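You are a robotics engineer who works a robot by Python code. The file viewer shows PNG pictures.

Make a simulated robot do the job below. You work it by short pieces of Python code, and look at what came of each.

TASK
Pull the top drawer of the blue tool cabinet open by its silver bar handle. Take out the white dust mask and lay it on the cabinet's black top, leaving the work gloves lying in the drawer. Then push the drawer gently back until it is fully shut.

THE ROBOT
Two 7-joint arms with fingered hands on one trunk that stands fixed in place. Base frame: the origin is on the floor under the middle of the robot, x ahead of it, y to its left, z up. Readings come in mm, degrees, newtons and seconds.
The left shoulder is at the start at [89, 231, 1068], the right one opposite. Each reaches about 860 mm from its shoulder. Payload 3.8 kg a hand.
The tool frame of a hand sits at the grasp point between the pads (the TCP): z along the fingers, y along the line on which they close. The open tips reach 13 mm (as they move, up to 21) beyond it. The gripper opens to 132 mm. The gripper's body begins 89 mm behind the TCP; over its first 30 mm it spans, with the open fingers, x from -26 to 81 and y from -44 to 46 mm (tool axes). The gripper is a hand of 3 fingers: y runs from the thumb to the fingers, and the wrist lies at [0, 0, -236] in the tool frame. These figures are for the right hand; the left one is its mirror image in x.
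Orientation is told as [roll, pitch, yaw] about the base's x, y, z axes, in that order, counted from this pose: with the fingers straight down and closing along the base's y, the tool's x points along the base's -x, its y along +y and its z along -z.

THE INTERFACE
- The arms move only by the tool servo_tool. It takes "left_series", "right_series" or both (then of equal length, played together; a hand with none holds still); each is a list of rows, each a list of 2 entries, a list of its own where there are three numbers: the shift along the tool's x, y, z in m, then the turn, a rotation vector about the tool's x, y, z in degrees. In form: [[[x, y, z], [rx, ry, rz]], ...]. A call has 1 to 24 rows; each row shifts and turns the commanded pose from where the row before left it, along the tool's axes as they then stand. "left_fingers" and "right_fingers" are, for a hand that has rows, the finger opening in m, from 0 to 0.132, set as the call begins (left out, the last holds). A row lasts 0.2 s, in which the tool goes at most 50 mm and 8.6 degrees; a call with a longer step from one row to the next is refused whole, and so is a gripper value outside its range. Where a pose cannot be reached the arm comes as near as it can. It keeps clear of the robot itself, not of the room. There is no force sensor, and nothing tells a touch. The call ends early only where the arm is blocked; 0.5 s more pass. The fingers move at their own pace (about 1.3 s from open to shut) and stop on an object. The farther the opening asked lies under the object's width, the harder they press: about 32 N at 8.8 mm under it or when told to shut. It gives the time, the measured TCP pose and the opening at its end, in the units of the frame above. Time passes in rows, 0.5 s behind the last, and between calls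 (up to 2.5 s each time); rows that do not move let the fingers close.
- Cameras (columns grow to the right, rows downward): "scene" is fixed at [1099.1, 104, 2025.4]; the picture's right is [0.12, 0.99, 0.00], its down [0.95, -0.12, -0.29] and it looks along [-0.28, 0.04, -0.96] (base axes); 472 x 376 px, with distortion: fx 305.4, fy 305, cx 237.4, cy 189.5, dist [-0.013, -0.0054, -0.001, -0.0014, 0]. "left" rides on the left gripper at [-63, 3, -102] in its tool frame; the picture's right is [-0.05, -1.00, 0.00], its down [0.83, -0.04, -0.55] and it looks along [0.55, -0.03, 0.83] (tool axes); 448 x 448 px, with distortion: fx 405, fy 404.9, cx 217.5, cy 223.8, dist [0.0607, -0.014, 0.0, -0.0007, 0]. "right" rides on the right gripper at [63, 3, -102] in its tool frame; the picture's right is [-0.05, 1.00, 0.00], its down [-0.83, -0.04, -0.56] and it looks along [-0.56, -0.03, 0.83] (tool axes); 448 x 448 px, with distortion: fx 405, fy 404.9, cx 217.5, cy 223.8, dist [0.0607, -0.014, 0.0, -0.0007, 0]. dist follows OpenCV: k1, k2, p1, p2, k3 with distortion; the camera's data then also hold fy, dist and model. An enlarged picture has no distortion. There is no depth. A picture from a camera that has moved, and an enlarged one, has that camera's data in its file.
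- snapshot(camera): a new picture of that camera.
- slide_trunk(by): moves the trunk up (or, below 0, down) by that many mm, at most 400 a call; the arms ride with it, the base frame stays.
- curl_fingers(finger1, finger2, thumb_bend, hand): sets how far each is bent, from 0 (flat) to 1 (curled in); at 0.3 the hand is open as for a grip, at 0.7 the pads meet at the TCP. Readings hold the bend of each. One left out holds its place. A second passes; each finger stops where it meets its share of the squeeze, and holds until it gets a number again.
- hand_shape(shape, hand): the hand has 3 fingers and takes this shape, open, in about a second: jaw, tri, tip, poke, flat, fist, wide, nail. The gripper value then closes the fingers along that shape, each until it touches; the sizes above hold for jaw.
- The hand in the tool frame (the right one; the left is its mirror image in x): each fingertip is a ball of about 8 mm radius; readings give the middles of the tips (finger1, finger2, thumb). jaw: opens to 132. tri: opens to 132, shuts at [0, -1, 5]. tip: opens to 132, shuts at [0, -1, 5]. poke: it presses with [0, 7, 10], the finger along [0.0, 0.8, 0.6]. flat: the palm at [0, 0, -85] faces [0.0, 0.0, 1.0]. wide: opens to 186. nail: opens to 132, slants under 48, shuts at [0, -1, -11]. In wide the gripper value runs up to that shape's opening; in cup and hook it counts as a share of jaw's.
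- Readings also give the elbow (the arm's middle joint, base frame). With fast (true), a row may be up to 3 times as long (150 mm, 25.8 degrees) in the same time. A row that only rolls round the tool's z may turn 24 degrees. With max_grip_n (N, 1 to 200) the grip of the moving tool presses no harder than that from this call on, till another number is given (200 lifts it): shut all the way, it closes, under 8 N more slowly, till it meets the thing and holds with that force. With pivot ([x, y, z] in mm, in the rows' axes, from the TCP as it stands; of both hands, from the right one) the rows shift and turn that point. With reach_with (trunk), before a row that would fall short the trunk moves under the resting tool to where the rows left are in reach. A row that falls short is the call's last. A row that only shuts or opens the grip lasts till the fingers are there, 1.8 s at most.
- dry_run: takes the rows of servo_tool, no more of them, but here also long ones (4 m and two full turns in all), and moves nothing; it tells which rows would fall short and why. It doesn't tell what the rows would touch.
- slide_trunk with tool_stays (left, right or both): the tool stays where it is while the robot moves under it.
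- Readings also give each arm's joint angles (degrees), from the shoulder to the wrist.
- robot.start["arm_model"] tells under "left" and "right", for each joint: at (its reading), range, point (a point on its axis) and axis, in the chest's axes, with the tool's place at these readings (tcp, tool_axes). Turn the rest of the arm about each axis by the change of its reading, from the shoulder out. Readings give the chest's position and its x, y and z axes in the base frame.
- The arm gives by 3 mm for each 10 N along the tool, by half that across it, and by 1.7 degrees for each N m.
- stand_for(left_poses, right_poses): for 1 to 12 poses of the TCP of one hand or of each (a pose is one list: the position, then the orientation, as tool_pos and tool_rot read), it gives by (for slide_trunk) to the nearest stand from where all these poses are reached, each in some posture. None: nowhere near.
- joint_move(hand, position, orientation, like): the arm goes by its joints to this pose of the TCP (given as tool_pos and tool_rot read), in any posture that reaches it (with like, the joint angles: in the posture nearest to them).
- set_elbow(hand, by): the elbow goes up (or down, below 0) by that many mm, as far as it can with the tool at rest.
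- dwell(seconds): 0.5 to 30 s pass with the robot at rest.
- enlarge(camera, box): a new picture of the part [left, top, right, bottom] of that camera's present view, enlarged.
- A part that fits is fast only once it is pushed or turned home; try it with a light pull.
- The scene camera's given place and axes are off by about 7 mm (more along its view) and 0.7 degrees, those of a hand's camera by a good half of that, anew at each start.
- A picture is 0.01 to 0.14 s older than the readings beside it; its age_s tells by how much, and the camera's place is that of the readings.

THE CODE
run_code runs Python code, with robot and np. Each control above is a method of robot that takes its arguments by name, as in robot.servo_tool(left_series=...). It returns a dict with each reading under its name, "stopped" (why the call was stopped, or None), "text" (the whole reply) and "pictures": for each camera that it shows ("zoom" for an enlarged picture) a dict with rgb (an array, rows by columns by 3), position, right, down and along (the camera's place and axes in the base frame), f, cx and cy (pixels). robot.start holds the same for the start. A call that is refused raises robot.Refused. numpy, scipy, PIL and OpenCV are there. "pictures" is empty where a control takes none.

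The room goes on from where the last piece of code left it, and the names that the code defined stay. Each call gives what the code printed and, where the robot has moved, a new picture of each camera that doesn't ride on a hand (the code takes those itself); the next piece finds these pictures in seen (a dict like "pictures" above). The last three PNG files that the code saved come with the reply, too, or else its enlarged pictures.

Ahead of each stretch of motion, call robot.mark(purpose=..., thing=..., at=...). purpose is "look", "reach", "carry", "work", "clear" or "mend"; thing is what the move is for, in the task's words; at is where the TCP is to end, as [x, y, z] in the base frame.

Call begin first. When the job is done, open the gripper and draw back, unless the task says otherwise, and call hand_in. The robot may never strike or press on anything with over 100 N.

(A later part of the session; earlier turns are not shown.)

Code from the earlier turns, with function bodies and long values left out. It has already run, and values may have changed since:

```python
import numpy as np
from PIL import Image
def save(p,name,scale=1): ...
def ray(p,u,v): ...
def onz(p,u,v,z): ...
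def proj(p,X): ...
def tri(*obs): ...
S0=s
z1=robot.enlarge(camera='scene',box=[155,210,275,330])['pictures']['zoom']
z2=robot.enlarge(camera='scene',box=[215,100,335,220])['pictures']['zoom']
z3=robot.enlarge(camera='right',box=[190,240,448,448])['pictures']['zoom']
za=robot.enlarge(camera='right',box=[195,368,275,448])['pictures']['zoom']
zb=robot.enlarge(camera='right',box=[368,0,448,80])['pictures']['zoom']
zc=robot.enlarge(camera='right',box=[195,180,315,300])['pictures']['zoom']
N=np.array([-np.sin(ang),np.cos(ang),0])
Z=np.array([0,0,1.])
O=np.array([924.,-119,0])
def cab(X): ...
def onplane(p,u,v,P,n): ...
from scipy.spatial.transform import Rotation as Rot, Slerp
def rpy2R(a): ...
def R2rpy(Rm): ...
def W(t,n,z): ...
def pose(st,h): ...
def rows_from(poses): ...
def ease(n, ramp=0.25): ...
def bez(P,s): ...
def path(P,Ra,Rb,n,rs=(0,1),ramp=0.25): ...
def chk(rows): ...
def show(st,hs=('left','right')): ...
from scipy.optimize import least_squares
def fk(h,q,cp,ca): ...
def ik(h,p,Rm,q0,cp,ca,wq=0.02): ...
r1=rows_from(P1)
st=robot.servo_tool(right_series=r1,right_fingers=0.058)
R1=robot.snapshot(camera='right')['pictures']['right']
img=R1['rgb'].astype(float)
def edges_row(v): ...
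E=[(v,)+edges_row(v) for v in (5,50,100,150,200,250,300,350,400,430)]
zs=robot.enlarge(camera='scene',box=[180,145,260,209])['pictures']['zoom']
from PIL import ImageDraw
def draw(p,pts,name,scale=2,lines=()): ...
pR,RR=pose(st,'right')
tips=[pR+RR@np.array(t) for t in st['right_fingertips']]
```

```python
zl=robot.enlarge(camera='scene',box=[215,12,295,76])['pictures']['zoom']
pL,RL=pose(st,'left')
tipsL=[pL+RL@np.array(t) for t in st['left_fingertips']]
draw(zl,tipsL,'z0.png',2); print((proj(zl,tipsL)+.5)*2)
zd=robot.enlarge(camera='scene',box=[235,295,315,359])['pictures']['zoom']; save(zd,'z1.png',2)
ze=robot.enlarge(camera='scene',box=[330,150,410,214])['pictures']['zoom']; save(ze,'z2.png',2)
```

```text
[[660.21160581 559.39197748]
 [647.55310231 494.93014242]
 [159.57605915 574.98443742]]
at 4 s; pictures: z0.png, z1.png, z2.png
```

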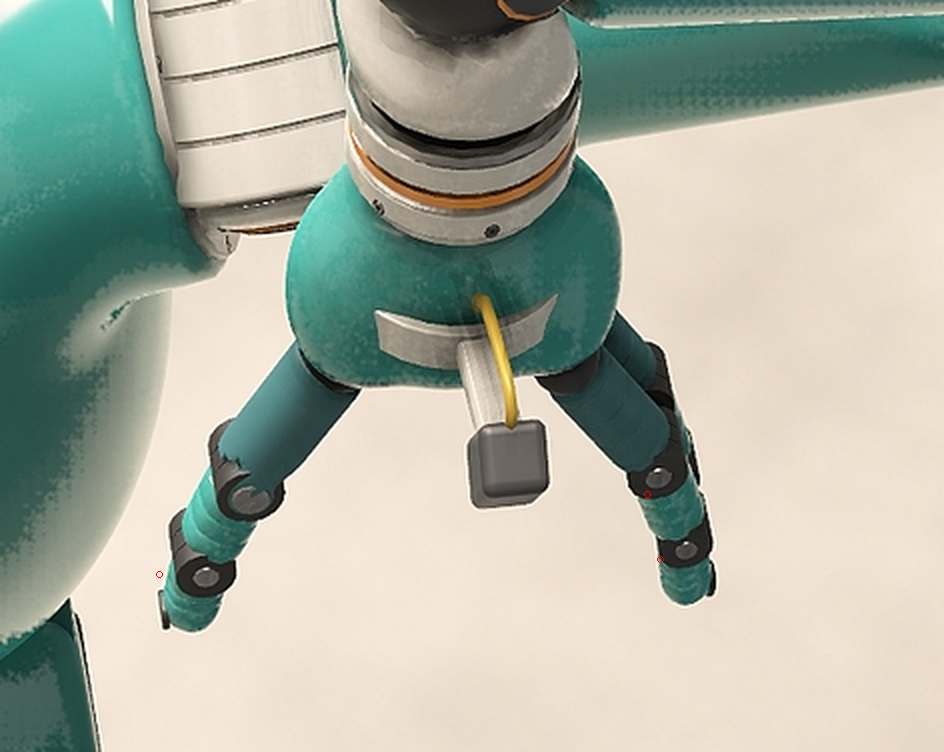

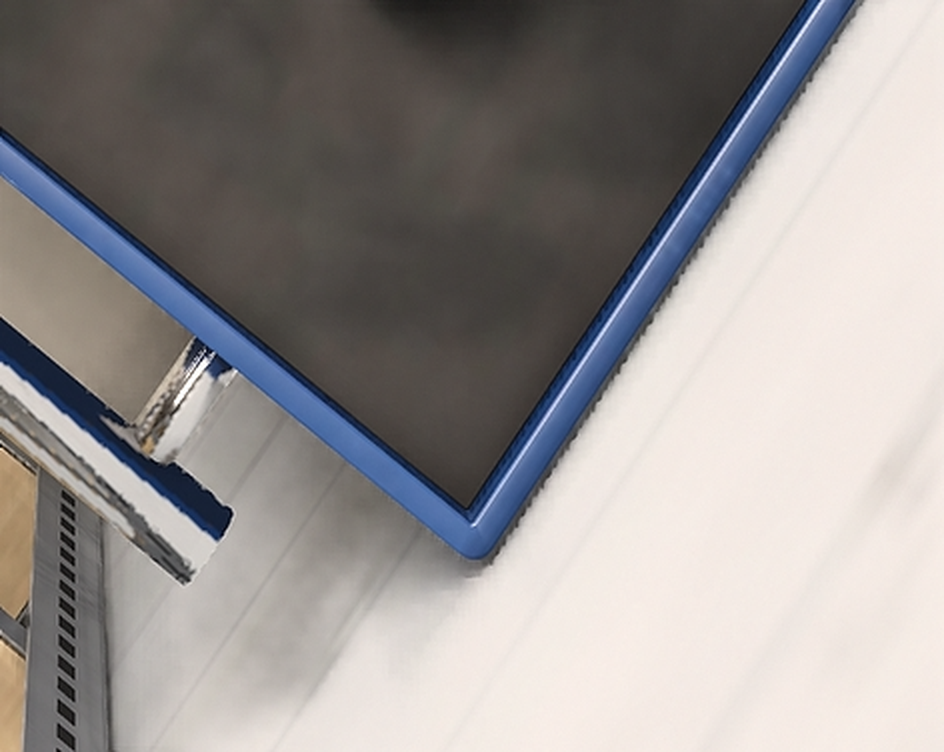

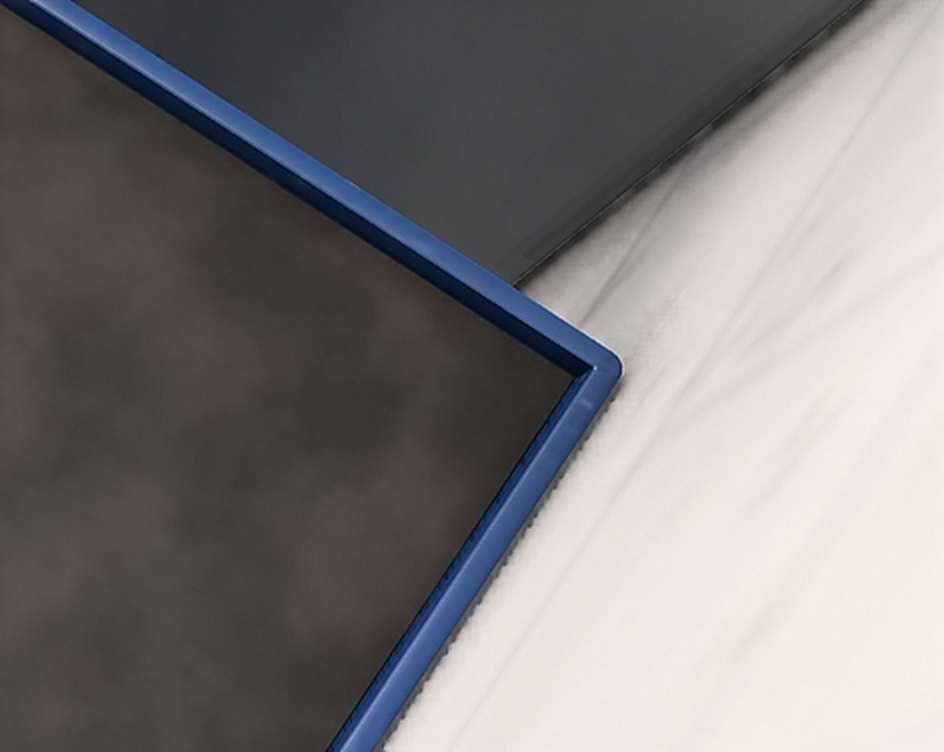

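```python
def corr(p,dp,dr):
    # dp, dr in the camera's own axes
    C=np.stack([p['right'],p['down'],p['along']],1); C2=C@Rot.from_rotvec(np.radians(dr)).as_matrix()
    q=dict(p); q['position']=np.array(p['position'])+C@dp; q['right'],q['down'],q['along']=C2.T
    return q
def px(u,v): return np.array([u/2-.5,v/2-.5])
names=['ox','oy','ang','ztop','hh','len','dep','zrim','side','cdep','pitch','nrim']
x0=np.r_[np.zeros(12),[915,-128,135.5,929,24,586,34,975,45,458,92,34]]
def res(x,verbose=False):
    sc=lambda p:corr(p,x[0:3],x[3:6]); rc=lambda p:corr(p,x[6:9],x[9:12])
    ox,oy,an,zt,hh,ln,dep,zr,side,cd,pit,nr=x[12:]
    a=np.radians(an); t=np.array([np.cos(a),np.sin(a),0]); n=np.array([-np.sin(a),np.cos(a),0]); o=np.array([ox,oy,0])
    w=lambda tt,nn,zz:o+t*tt+n*nn+Z*zz
    r=[]
    def pt(p,X,uv,s=1.0): # residual in mm at the point
        d=np.linalg.norm(X-p['position']); r.extend((proj(p,X)[0]-uv)*d/p['f']/s)
    def li(p,X,dirn,uv,s=1.0):
        oo,rr=ray(p,*uv); m=np.cross(rr,dirn); r.append((X-oo)@m/np.linalg.norm(m)/s)
    for X,uv in zip(tips,[(386,238),(341,293),(384,344)]): pt(sc(zs),X,px(*uv),1.2)
    pt(sc(zl),tipsL[0],px(686,579),1.5); pt(sc(zl),tipsL[2],px(193,606),1.5)
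    pt(sc(z1),w(0,0,zt),px(196,177)); pt(sc(z2),w(ln,0,zt),px(412,148))
    li(sc(zs),w(0,0,zt),t,px(178,750)); li(sc(zs),w(0,0,zt),t,px(794,2))
    pt(sc(z1),w(-side,-nr,zr),px(168,272),1.5); pt(sc(z2),w(ln+side,-nr,zr),px(506,88),1.5)
    pt(sc(zd),w(-side,-nr-cd,zr),px(478,566),1.5); pt(sc(ze),w(ln+side,-nr-cd,zr),px(630,364),1.5)
    pt(rc(za),w(0,0,zt),px(133,880)); pt(rc(za),w(0,0,zt-hh),px(137,690))
    pt(rc(za),w(0,0,zt-pit),px(150,197)); pt(rc(za),w(0,0,zt-hh-pit),px(154,47)); pt(rc(za),w(0,-dep,zt-pit),px(333,288))
    li(rc(z3),w(0,0,zt-hh),t,px(874,293)); li(rc(z3),w(0,0,zt-hh-pit),t,px(815,66)); li(rc(z3),w(0,0,zt),t,px(880,367),1.5)
    li(rc(zb),w(ln,0,0),Z,px(463,217),2); li(rc(zc),w(0,0,0),Z,px(133,240),2)
    li(rc(z3),w(0,-nr,zr),t,px(836,648),2)
    for v,a_,b_ in E[::3]:
        li(rc(R1),w(0,0,zt-hh),t,(a_,v),.7); li(rc(R1),w(0,0,zt),t,(b_,v),.7)
    li(rc(R1),w(0,0,zt-hh-pit),t,px(0,322)); li(rc(R1),w(0,0,zt-hh-pit),t,px(200,850))
    li(rc(R1),w(0,-nr,zr),t,px(718,2),1.5); li(rc(R1),w(0,-nr,zr),t,px(625,890),1.5)
    for X,uv in zip(tips,[(682,303),(667,437),(217,395)]): pt(rc(R1),X,px(*uv),2.5)
    if verbose: print(np.round(r,1))
    r.extend(x[0:3]/np.array([4,4,8])); r.extend(x[3:6]/0.45); r.extend(x[6:9]/2.5); r.extend(x[9:12]/0.3)
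    return np.array(r)
sol=least_squares(res,x0); X=sol.x; res(X,True)
sd=np.sqrt(np.diag(np.linalg.inv(sol.jac.T@sol.jac)))
print(X[:12].round(2)); print({k:(round(a,1),round(b,1)) for k,a,b in zip(names,X[12:],sd[12:])})
print('old frame:',cab([X[12],X[13],X[15]]))
```

```text
[-0.4 -0.2 -0.1  0.1 -0.9  0.1  0.7  0.3 -0.4 -0.8  0.5 -0.5 -0.   0.
  0.3  0.4 -0.1  0.4  0.   0.   0.1 -0.1 -0.2  0.3 -0.   0.3  0.1 -0.6
  0.   0.1 -0.  -0.2 -0.5  0.9 -0.5 -0.2  0.4 -0.6 -0.1 -0.4  0.3 -0.4
 -0.   0.   0.4 -0.3  0.7 -0.2 -0.3 -0.5  1.3 -0.8  0.8  0.   0.6 -0.
 -0.6  0.6]
[-0.87 -0.02 -3.59  0.29 -0.66  0.49  0.08  1.64 -3.75 -0.02 -0.5   0.09]
{'ox': (np.float64(916.5), np.float64(1.3)), 'oy': (np.float64(-130.9), np.float64(1.1)), 'ang': (np.float64(135.2), np.float64(0.1)), 'ztop': (np.float64(927.4), np.float64(1.0)), 'hh': (np.float64(24.2), np.float64(0.5)), 'len': (np.float64(581.2), np.float64(1.9)), 'dep': (np.float64(33.0), np.float64(1.2)), 'zrim': (np.float64(969.8), np.float64(1.4)), 'side': (np.float64(48.4), np.float64(1.1)), 'cdep': (np.float64(459.1), np.float64(1.9)), 'pitch': (np.float64(92.8), np.float64(0.8)), 'nrim': (np.float64(33.7), np.float64(1.1))}
old frame: [ -2.95116884  13.74301401 927.39181559]
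at 4 s; pictures: none, as the robot has not moved
```

```python
XC=X.copy()
SC=lambda p:corr(p,XC[0:3],XC[3:6]); RC=lambda p:corr(p,XC[6:9],XC[9:12])
ang=np.radians(XC[14]); T=np.array([np.cos(ang),np.sin(ang),0]); N=np.array([-np.sin(ang),np.cos(ang),0]); O=np.array([XC[12],XC[13],0])
RA=np.stack([T,Z,-N],1)
pR,RR=pose(st,'right'); print(cab(pR))
tg=float(cab(pR)[0])
g=W(tg,-14,915.3)
P2=path([pR,W(tg,25,915.3),g],RR,RA,7,rs=(0,.7),ramp=.4); r2=rows_from(P2); chk(r2)
robot.mark(purpose='reach',thing="top drawer's silver bar handle",at=[float(x) for x in g])
st=robot.servo_tool(right_series=r2); show(st,['right'])
R2=robot.snapshot(camera='right')['pictures']['right']; save(R2,'r.png',2)
zs2=robot.enlarge(camera='scene',box=[190,150,270,214])['pictures']['zoom']; save(zs2,'z0.png',2)
```

```text
[294.74164846  56.2320031  907.7       ]
7 rows; max step 14.1 mm 0.2 deg
stopped: None clock 5.7
right [717.1, 85.1, 915.5] [293.6 -12.8 915.5] [90.1, 0.0, -45.2] w 57.8 q [78.0, 30.1, -40.7, 83.2, 18.0, -14.8, 33.0] elbow [350.0, -300.3, 870.5]
   tips [[12.3, 37.2, 5.0], [-11.5, 37.3, 5.6], [-0.4, -38.1, 4.3]] [0.52, 0.52, 0.52]
chest [46.8, 0.3, 1050.1]
at 6 s; pictures: scene, r.png, z0.png
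```

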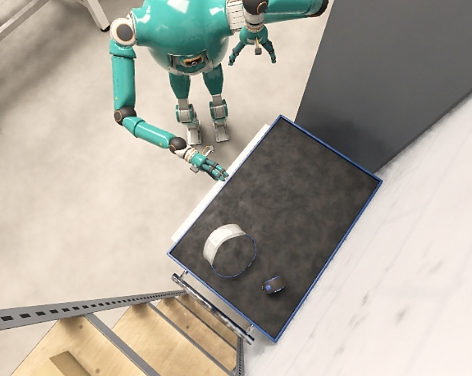

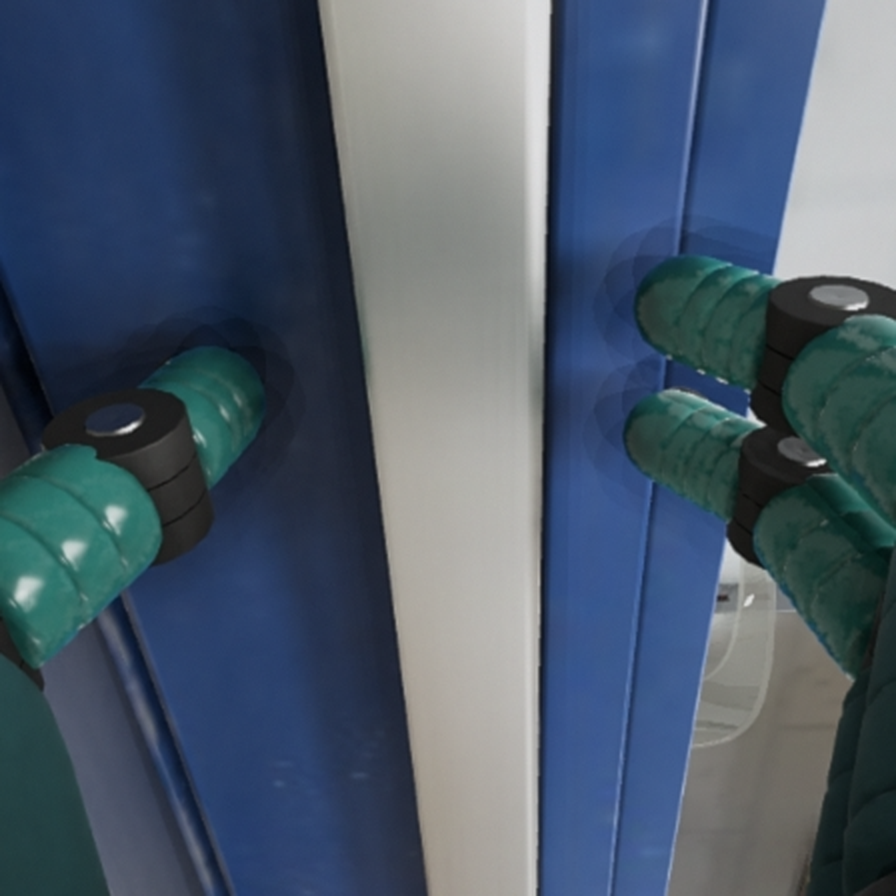

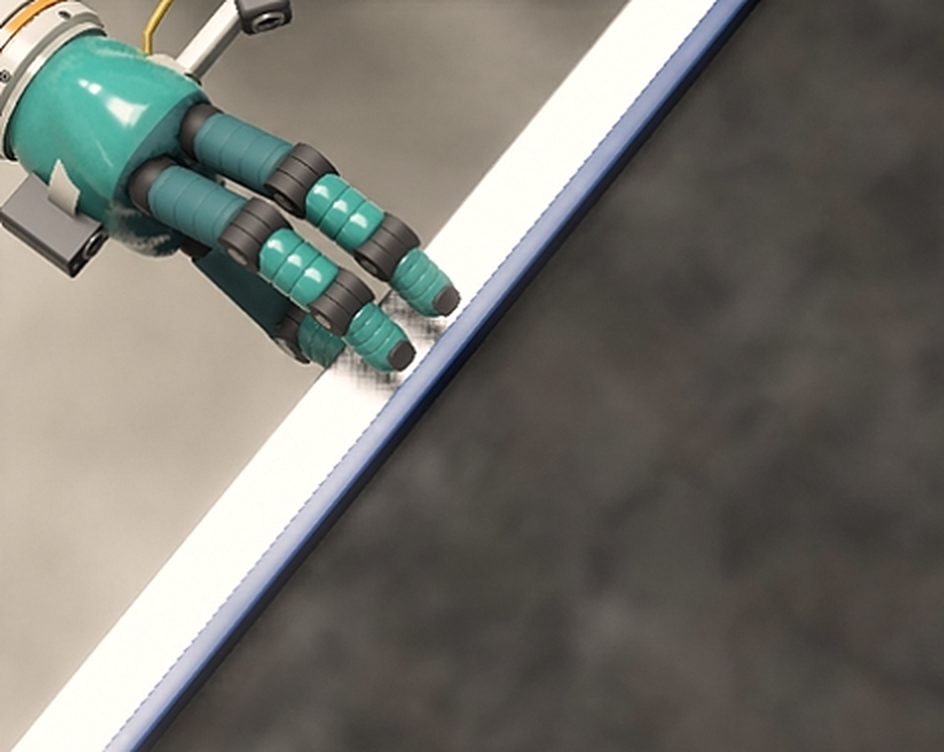

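```python
ZERO=[[0,0,0],[0,0,0]]
st=robot.servo_tool(right_series=[ZERO],right_fingers=0.0); show(st,['right'])
R3=robot.snapshot(camera='right')['pictures']['right']; save(R3,'r.png',2)
```

```text
stopped: None clock 8.5
right [718.1, 89.5, 916.0] [296.  -16.6 916. ] [91.1, 0.1, -45.2] w 15.2 q [77.8, 29.2, -40.0, 82.4, 17.2, -13.6, 32.8] elbow [351.1, -298.8, 864.5]
   tips [[11.7, 16.9, 4.5], [-12.6, 17.5, 3.5], [0.2, -7.9, 2.1]] [0.65, 0.65, 0.69]
chest [47.3, 0.6, 1050.1]
at 9 s; pictures: scene, r.png
```

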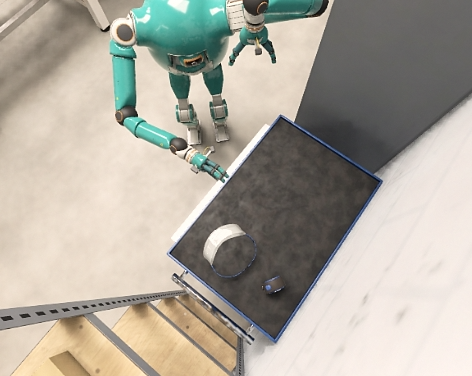

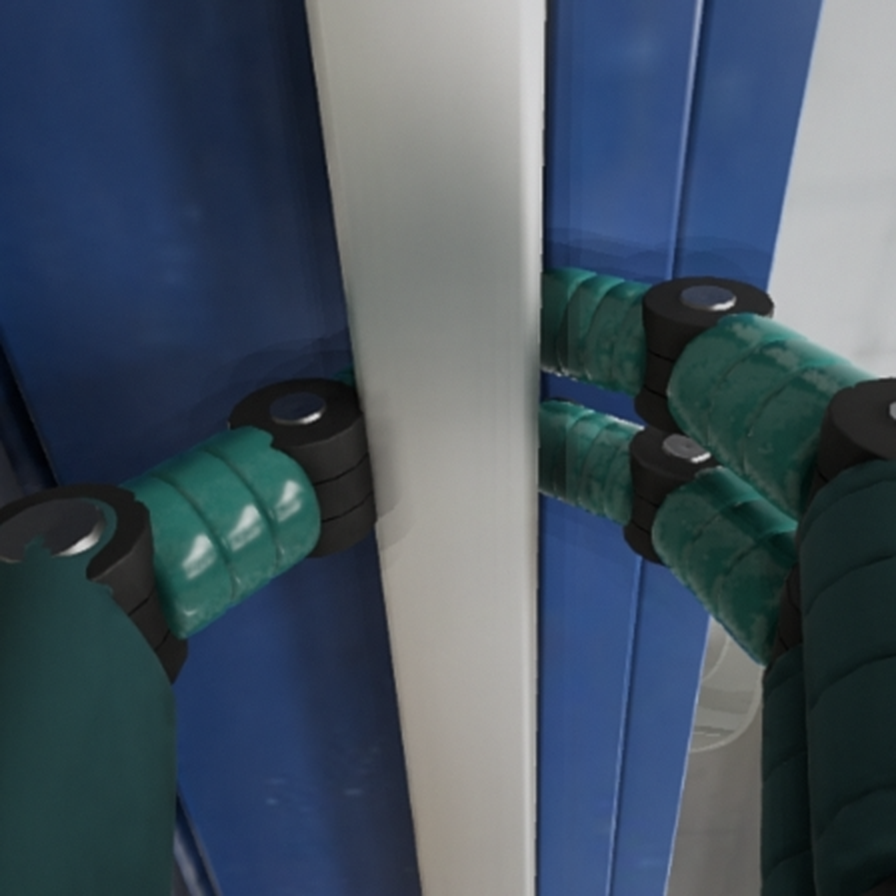

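```python
d=robot.dry_run(right_series=[[[0,0,-0.3],[0,0,0]]]); print(d['text'])
pR,RR=pose(st,'right')
for nm,(pp,Rm) in dict(meas=(pR,RR),cmd=(g,RA)).items():
    print(nm,[(pp+Rm@(np.array(t)+[0,0,-300])).round(1) for t in st['right_fingertips']])
```

```text
every row is in reach
right fingertips at the last pose, as now bent (base frame): [[498.0, -114.0, 932.0], [515.0, -131.0, 932.0], [505.0, -124.0, 907.0]]
meas [array([ 500. , -110.6,  927.2]), array([ 516.4, -128.6,  927.8]), array([ 506.7, -120.1,  902.4])]
cmd [array([ 500.7, -114.7,  932.2]), array([ 517.2, -132.5,  932.8]), array([ 507.1, -124.5,  907.4])]
at 9 s; pictures: scene
```

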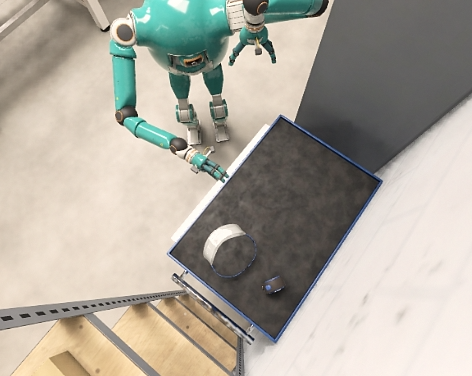

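```python
def line_rows(vec,n,ramp=.3):
    e=np.diff(ease(n,ramp)); return [[list(map(float,np.array(vec)*k/1000)),[0,0,0]] for k in e]
robot.mark(purpose='work',thing='top drawer',at=[float(x) for x in W(tg,-14+240,915.3)])
r3=line_rows([-1.2,0,-240],16); chk(r3)
st=robot.servo_tool(right_series=r3); show(st,['right'])
R4=robot.snapshot(camera='right')['pictures']['right']; save(R4,'r.png',2)
zo=robot.enlarge(camera='scene',box=[110,80,300,260])['pictures']['zoom']; save(zo,'z0.png',2)
```

```text
16 rows; max step 19.1 mm 0.0 deg
stopped: None clock 12.1
right [548.7, -81.9, 915.3] [295.5 224.4 915.3] [91.5, 0.1, -45.1] w 15.1 q [42.7, 56.4, -23.3, 127.5, 15.2, -17.1, 40.6] elbow [196.7, -478.7, 848.2]
   tips [[11.7, 16.9, 4.5], [-12.6, 17.5, 3.5], [0.7, -7.4, 1.8]] [0.65, 0.65, 0.69]
chest [46.9, 0.5, 1049.9]
at 12 s; pictures: scene, r.png, z0.png
```

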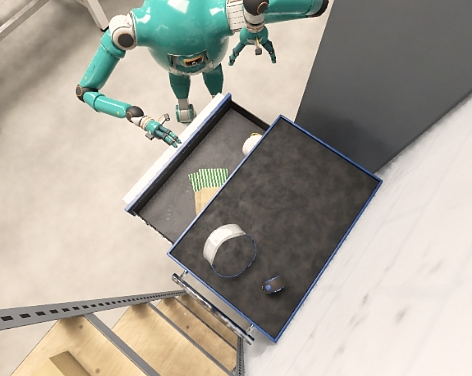

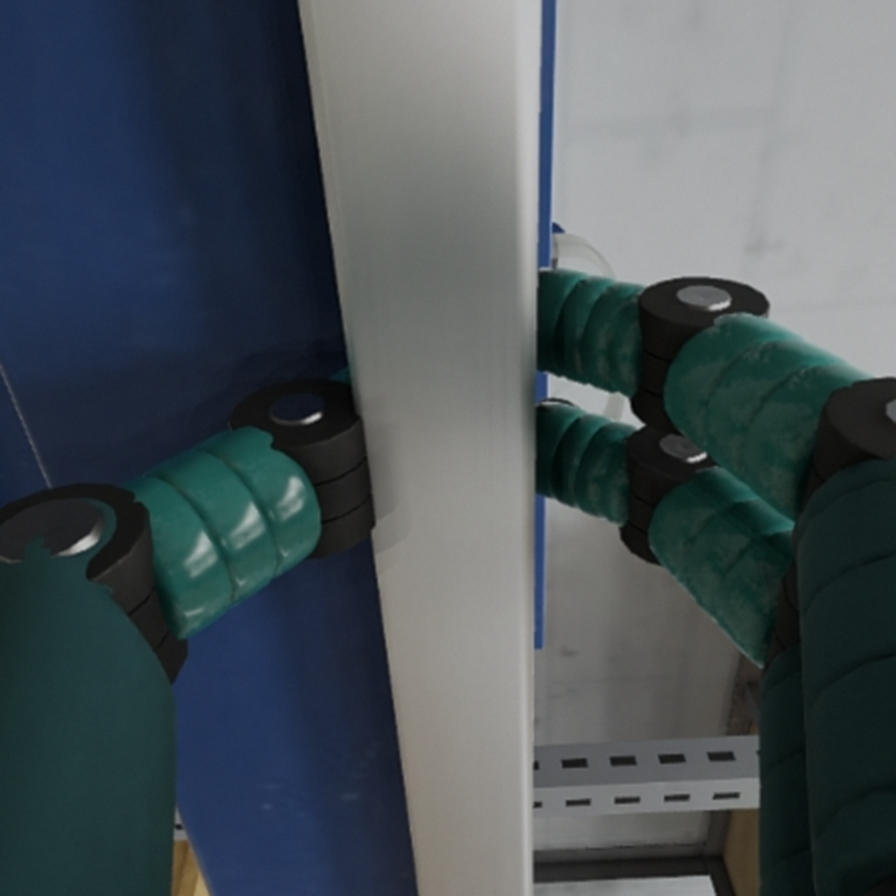

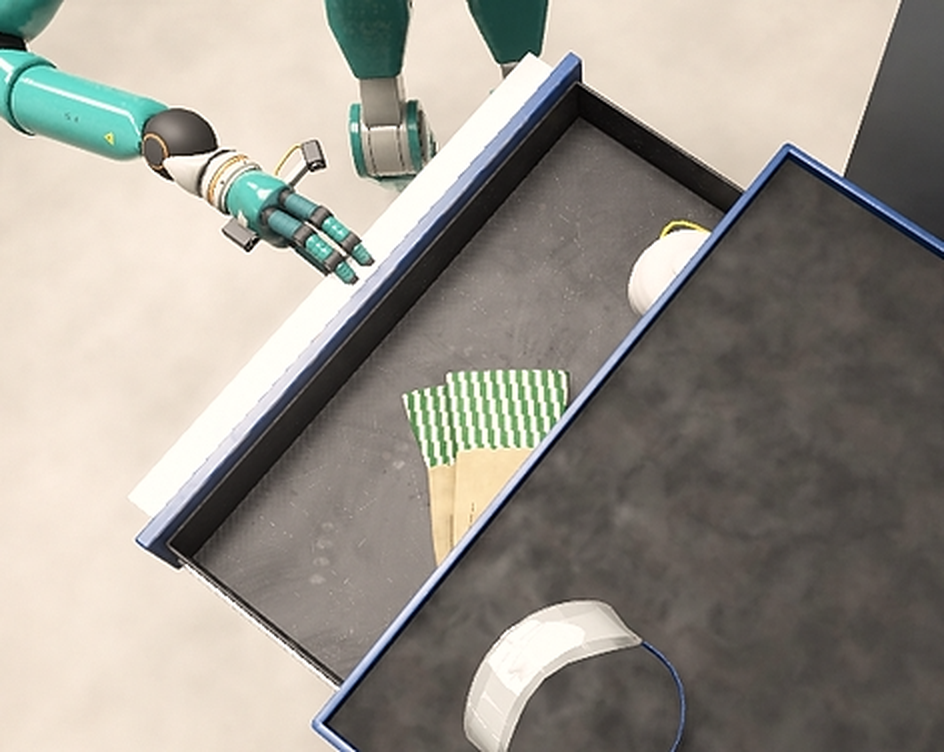

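```python
zm=robot.enlarge(camera='scene',box=[215,110,295,174])['pictures']['zoom']; save(zm,'z0.png',2)
c=SC(zo)
for zz in (840,855,870):
    print(zz,[cab(onz(c,*px(u,v),zz)).round() for u,v in [(630,290),(640,258),(665,237),(640,316),(712,233),(580,115),(195,562)]])
print('front top',[cab(onz(c,*px(u,v),930)).round() for u,v in [(572,52),(582,60),(136,541),(580,84),(168,545),(745,193),(338,685)]])
print('handle',[cab(onz(c,*px(u,v),927.4)).round() for u,v in [(530,52),(127,497)]])
```

```text
840 [array([467.,  28., 840.]), array([502.,  41., 840.]), array([536.,  35., 840.]), array([451.,   3., 840.]), array([569.,  -1., 840.]), array([597., 193., 840.]), array([-10., 189., 840.])]
855 [array([462.,  24., 855.]), array([496.,  37., 855.]), array([530.,  31., 855.]), array([445.,  -1., 855.]), array([562.,  -4., 855.]), array([590., 187., 855.]), array([ -9., 183., 855.])]
870 [array([456.,  20., 870.]), array([490.,  33., 870.]), array([524.,  27., 870.]), array([440.,  -5., 870.]), array([556.,  -8., 870.]), array([582., 181., 870.]), array([ -9., 176., 870.])]
front top [array([606., 207., 930.]), array([605., 193., 930.]), array([-25., 207., 930.]), array([582., 178., 930.]), array([-10., 182., 930.]), array([582., -23., 930.]), array([-11., -20., 930.])]
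handle [array([582., 241., 927.]), array([ -0., 243., 927.])]
at 12 s; pictures: z0.png
```

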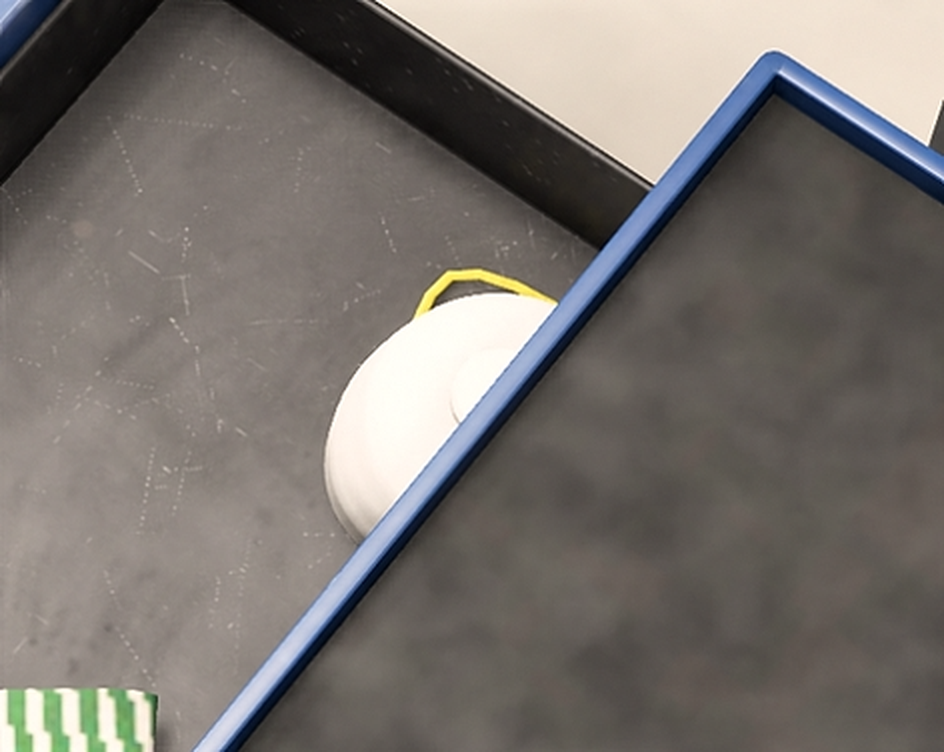

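```python
robot.mark(purpose='work',thing='top drawer',at=[float(x) for x in W(tg,-14+322,915.3)])
pulled=240
for dn,n in ((60,6),(22,3)):
    st=robot.servo_tool(right_series=line_rows([-0.005*dn,0,-dn],n)); pulled+=dn
    lag=(-14+pulled)-cab(st['right_tool_pos'])[1]
    print(pulled,'lag',round(lag,1)); show(st,['right'])
    if st['stopped'] or lag>4.5: break
zo=robot.enlarge(camera='scene',box=[100,70,300,260])['pictures']['zoom']; save(zo,'z0.png',2)
zm=robot.enlarge(camera='scene',box=[200,100,280,164])['pictures']['zoom']; save(zm,'z1.png',2)
L1=robot.snapshot(camera='left')['pictures']['left']; save(L1,'l.png',2)
```

```text
300 lag 1.2
stopped: None clock 13.5
right [504.7, -123.4, 916.9] [297.5 284.8 916.9] [91.6, 0.1, -45.1] w 15.1 q [29.4, 62.5, -14.3, 134.0, 15.8, -12.0, 41.9] elbow [142.8, -512.1, 872.1]
   tips [[11.7, 16.9, 4.5], [-12.6, 17.5, 3.5], [0.7, -7.4, 1.8]] [0.65, 0.65, 0.69]
chest [46.9, 0.4, 1049.9]
322 lag 0.8
stopped: None clock 14.5
right [489.3, -139.6, 916.4] [297.  307.2 916.4] [91.6, 0.0, -45.1] w 15.0 q [23.4, 64.4, -10.0, 135.9, 16.0, -9.2, 42.3] elbow [117.3, -521.3, 880.8]
   tips [[11.7, 16.9, 4.5], [-12.6, 17.5, 3.5], [0.7, -7.4, 1.8]] [0.65, 0.65, 0.69]
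chest [46.9, 0.6, 1049.9]
at 15 s; pictures: scene, z0.png, z1.png, l.png
```

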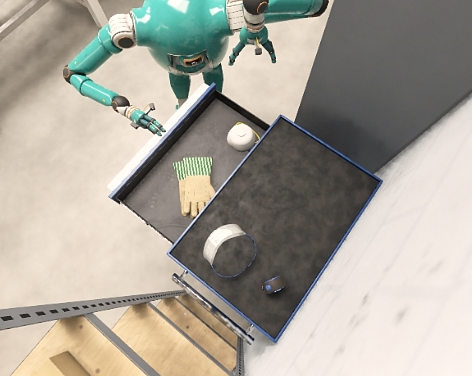

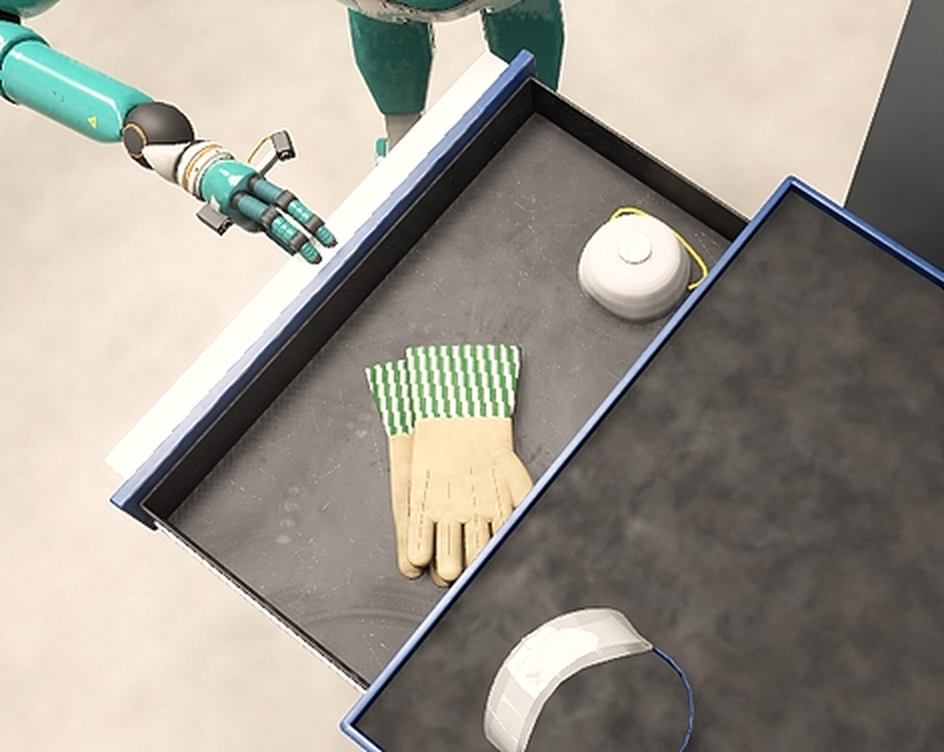

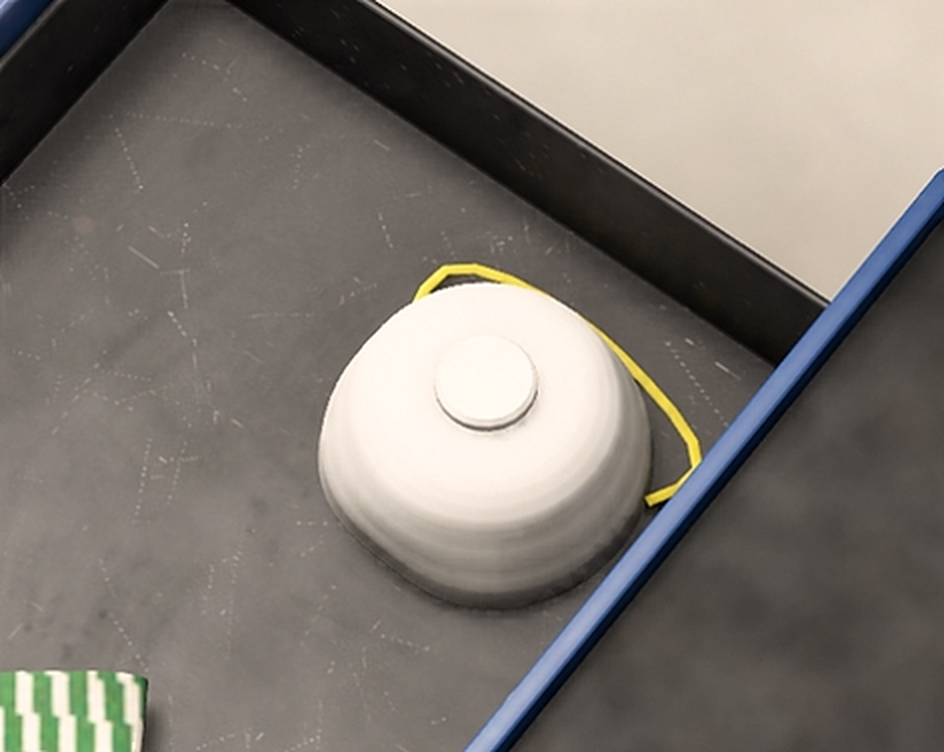

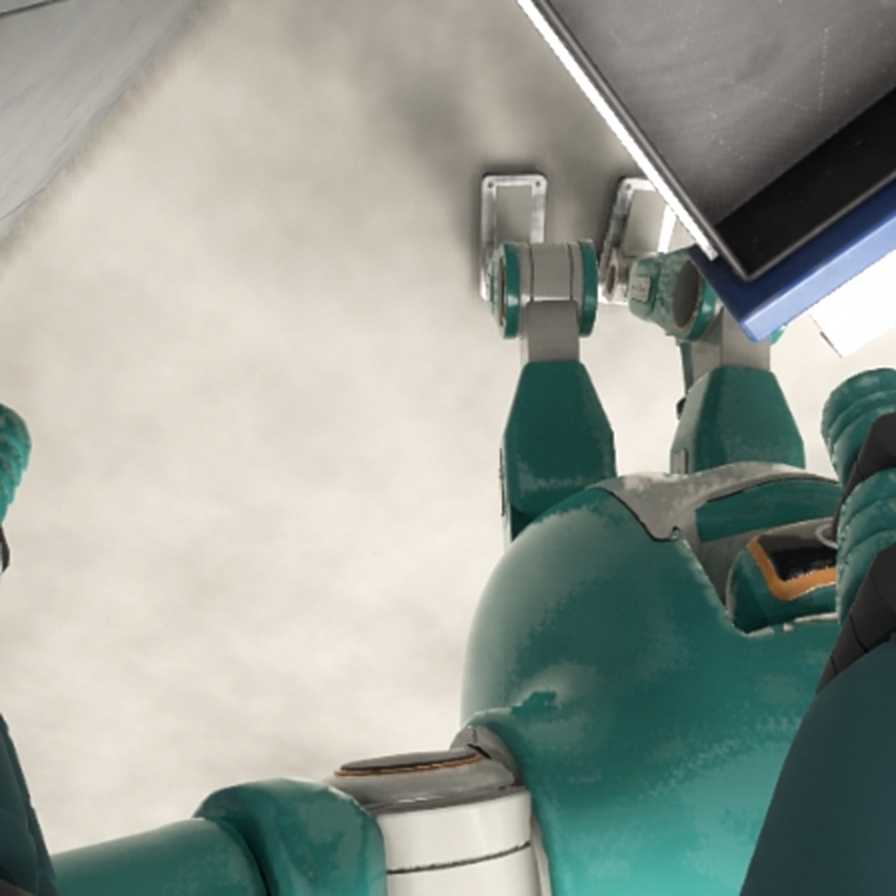

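```python
zm2=robot.enlarge(camera='scene',box=[185,75,265,139])['pictures']['zoom']; save(zm2,'z0.png',2)
c=SC(zm)
out=[(318,455),(325,500),(350,542),(400,578),(450,602),(500,608),(550,598),(600,570),(640,520),(652,460),(640,390),(600,330),(550,295),(490,283),(430,292),(380,330),(335,390)]
for zz in (845,855):
    print(zz,[tuple(cab(onz(c,*px(u,v),zz))[:2].round().astype(int).tolist()) for u,v in out])
print('strap',[cab(onz(c,*px(u,v),850)).round() for u,v in [(420,297),(443,270),(480,270),(690,440),(697,470),(648,500)]])
for zz in (880,890,900,910): print('valve',zz,cab(onz(c,*px(486,378),zz)).round(1), np.linalg.norm(onz(c,*px(435,380),zz)-onz(c,*px(538,380),zz)).round(1))
print('floor corner',[ (cab(x).round(1),e) for x,e in [tri((SC(zo),*px(535,110)),(L1,*px(716,226)))]])
print('handle corner',[ (cab(x).round(1),e) for x,e in [tri((SC(zo),*px(488,52)),(L1,*px(843,356)))]])
print('wall top corner',[ (cab(x).round(1),e) for x,e in [tri((SC(zo),*px(532,80)),(L1,*px(749,277)))]])
```

```text
845 [(464, 110), (451, 97), (443, 80), (443, 57), (447, 37), (456, 21), (469, 9), (489, 1), (514, 2), (535, 12), (555, 33), (566, 59), (567, 82), (557, 103), (541, 118), (517, 123), (488, 122)]
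855 [(460, 107), (448, 94), (440, 77), (440, 54), (443, 34), (452, 18), (466, 6), (485, -1), (510, -1), (531, 10), (551, 30), (562, 56), (562, 79), (553, 99), (537, 115), (513, 120), (484, 118)]
strap [array([535., 118., 850.]), array([549., 118., 850.]), array([557., 107., 850.]), array([548.,   5., 850.]), array([540.,  -4., 850.]), array([520.,   3., 850.])]
valve 880 [510.8  69.3 880. ] 36.6
valve 890 [506.7  66.2 890. ] 36.3
valve 900 [502.5  63.  900. ] 36.0
valve 910 [498.4  59.8 910. ] 35.7
floor corner [(array([591.6, 270.4, 848.3]), [np.float64(3.0678847393420416), np.float64(3.0678847393420137)])]
handle corner [(array([584.4, 324.4, 917.6]), [np.float64(1.5093043145579144), np.float64(1.509304314557935)])]
wall top corner [(array([595. , 273.7, 899.5]), [np.float64(1.3313442865463325), np.float64(1.3313442865462743)])]
at 15 s; pictures: z0.png
```

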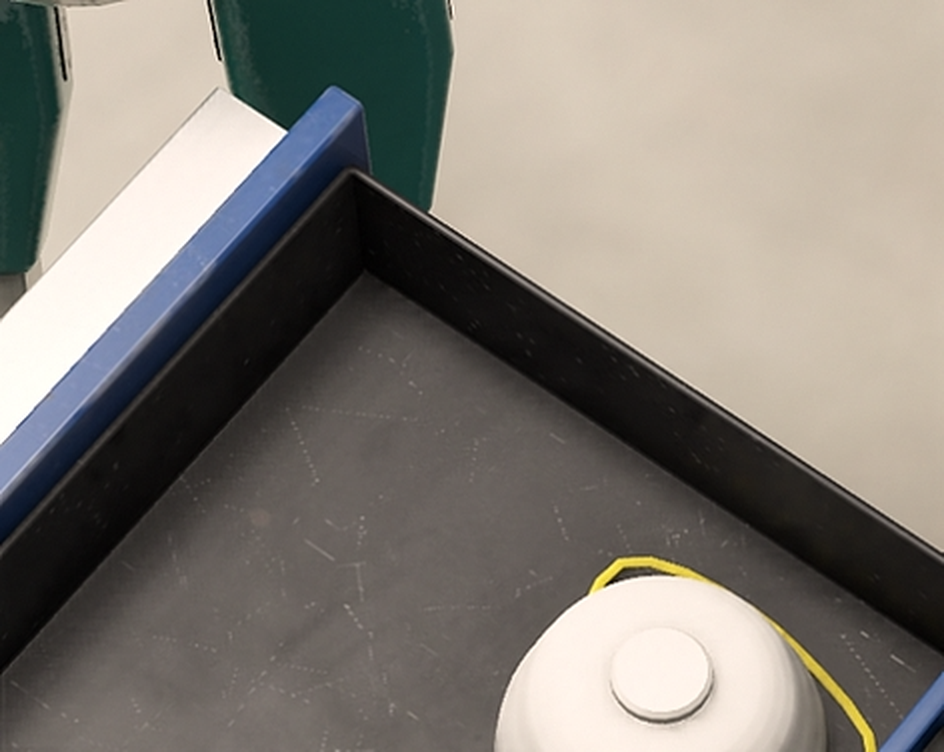

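```python
cS=SC(S0)
print('locker floor edge',[onz(cS,u,v,0).round() for u,v in [(295,120),(333,0)]])
for p,top,bot in [(ze,(594,367),(573,376)),(z2,(508,103),(510,113))]:
    A=onz(SC(p),*px(*top),969.8); o,r=ray(SC(p),*px(*bot)); s_=((A-o)[:2]@r[:2])/(r[:2]@r[:2]); print('mat z',(o+r*s_).round(1),A.round(1))
print('goggles',[cab(onz(cS,u,v,965)).round() for u,v in [(203,250),(228,223),(246,235),(256,255),(230,277)]],'tape',cab(onz(cS,273,286,980)).round())
pL,RL=pose(st,'left'); RD=rpy2R([0,0,0])
mc=W(501,61,0); print(mc)
look=mc+[0,0,945]
plc=W(500,-140,975); print(plc)
way=[(pL,RL),(mc+[0,0,1020],RD),(mc+[0,0,868],RD),(mc+[0,0,1030],RD),(plc+[0,0,55],RD),(plc,RD),(plc+[0,0,90],RD)]
print(robot.dry_run(left_series=rows_from(way))['text'])
q=np.array(st['left_joint angles']); cp,ca=st['chest position'],st['chest axes']
for p,Rm in way[1:]:
    q,e=ik('left',p,Rm,q,cp,ca); pts=fk('left',q,cp,ca)[2]
    print(p.round(),q.round(),round(e,1),'elbow',pts[3].round(),'wrist',pts[5].round())
```

```text
locker floor edge [array([  4., 649.,   0.]), array([-1095.,  1187.,     0.])]
mat z [814.8 650.9 957.1] [816.2 651.6 969.8]
mat z [505.  338.6 958.8] [504.  336.1 969.8]
goggles [array([  38., -126.,  965.]), array([ 164., -136.,  965.]), array([ 169., -212.,  965.]), array([ 135., -281.,  965.]), array([  24., -255.,  965.])] tape [  87. -385.  980.]
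[517.97756869 178.84518285   0.        ]
[660.31076991 320.7721353  975.        ]
every row is in reach
left fingertips at the last pose, as now bent (base frame): [[672.0, 395.0, 1060.0], [648.0, 395.0, 1060.0], [660.0, 246.0, 1061.0]]
[ 518.  179. 1020.] [141.  69. -87.  93. -65.  98. -35.] 0.0 elbow [ 329.  404. 1204.] wrist [ 518.  179. 1256.]
[518. 179. 868.] [128.  69. -93. 104. -75.  80. -30.] 0.0 elbow [ 345.  419. 1147.] wrist [ 518.  179. 1104.]
[ 518.  179. 1030.] [142.  68. -86.  92. -64.  99. -35.] 0.0 elbow [ 329.  402. 1206.] wrist [ 518.  179. 1266.]
[ 660.  321. 1030.] [137.  55. -93.  35. -73. 105. -80.] 0.0 elbow [ 374.  341. 1181.] wrist [ 660.  321. 1266.]
[660. 321. 975.] [132.  60. -92.  47. -72.  98. -75.] 0.0 elbow [ 370.  370. 1160.] wrist [ 660.  321. 1211.]
[ 660.  321. 1065.] [140.  47. -94.  18. -75. 110. -89.] 0.1 elbow [ 383.  297. 1191.] wrist [ 660.  321. 1301.]
at 15 s; pictures: scene
```

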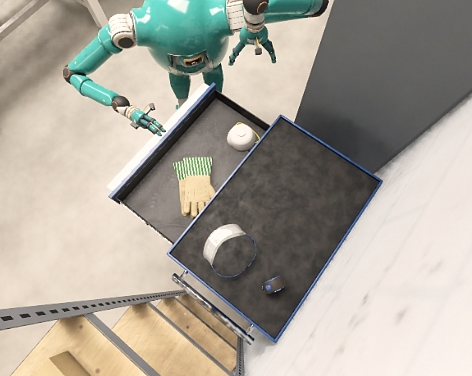

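```python
for u,v in [(0,255),(100,128),(208,0)]:
    P=onz(L1,*px(u,v),0); print('left cam floor edge',P.round(),cab(P).round())
for nm,(u,v) in dict(front1=(295,120),front2=(333,0),back1=(376,172),back2=(471,94)).items():
    o,r=ray(cS,u,v); print(nm,'cam',cab(o).round(),'dir',np.round([r@T,r@N,r[2]],3))
    for tt in (660,700,750,800,900): print('    ',cab(onplane(cS,u,v,O+T*tt,T)).round())
zk=robot.enlarge(camera='scene',box=[260,0,472,200])['pictures']['zoom']; save(zk,'z0.png',2)
zk2=robot.enlarge(camera='left',box=[0,0,150,150])['pictures']['zoom']; save(zk2,'z1.png',2)
```

```text
left cam floor edge [-64. 896.   0.] [1419.  -38.    0.]
left cam floor edge [136. 708.   0.] [1145.  -46.    0.]
left cam floor edge [306. 536.   0.] [903. -43.   0.]
front1 cam [  35. -295. 2029.] dir [ 0.491  0.162 -0.856]
     [660. -88. 937.]
     [700. -75. 867.]
     [750. -59. 780.]
     [800. -42. 693.]
     [900.  -9. 518.]
front2 cam [  35. -295. 2029.] dir [ 0.73   0.244 -0.638]
     [ 660.  -86. 1482.]
     [ 700.  -73. 1447.]
     [ 750.  -56. 1404.]
     [ 800.  -39. 1360.]
     [ 900.   -6. 1273.]
back1 cam [  35. -295. 2029.] dir [ 0.494 -0.129 -0.86 ]
     [ 660. -458.  941.]
     [ 700. -468.  872.]
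     [ 750. -481.  785.]
     [ 800. -494.  698.]
     [ 900. -520.  524.]
back2 cam [  35. -295. 2029.] dir [ 0.718 -0.188 -0.671]
     [ 660. -459. 1444.]
     [ 700. -470. 1407.]
     [ 750. -483. 1360.]
     [ 800. -496. 1314.]
     [ 900. -522. 1220.]
at 15 s; pictures: z0.png, z1.png
```

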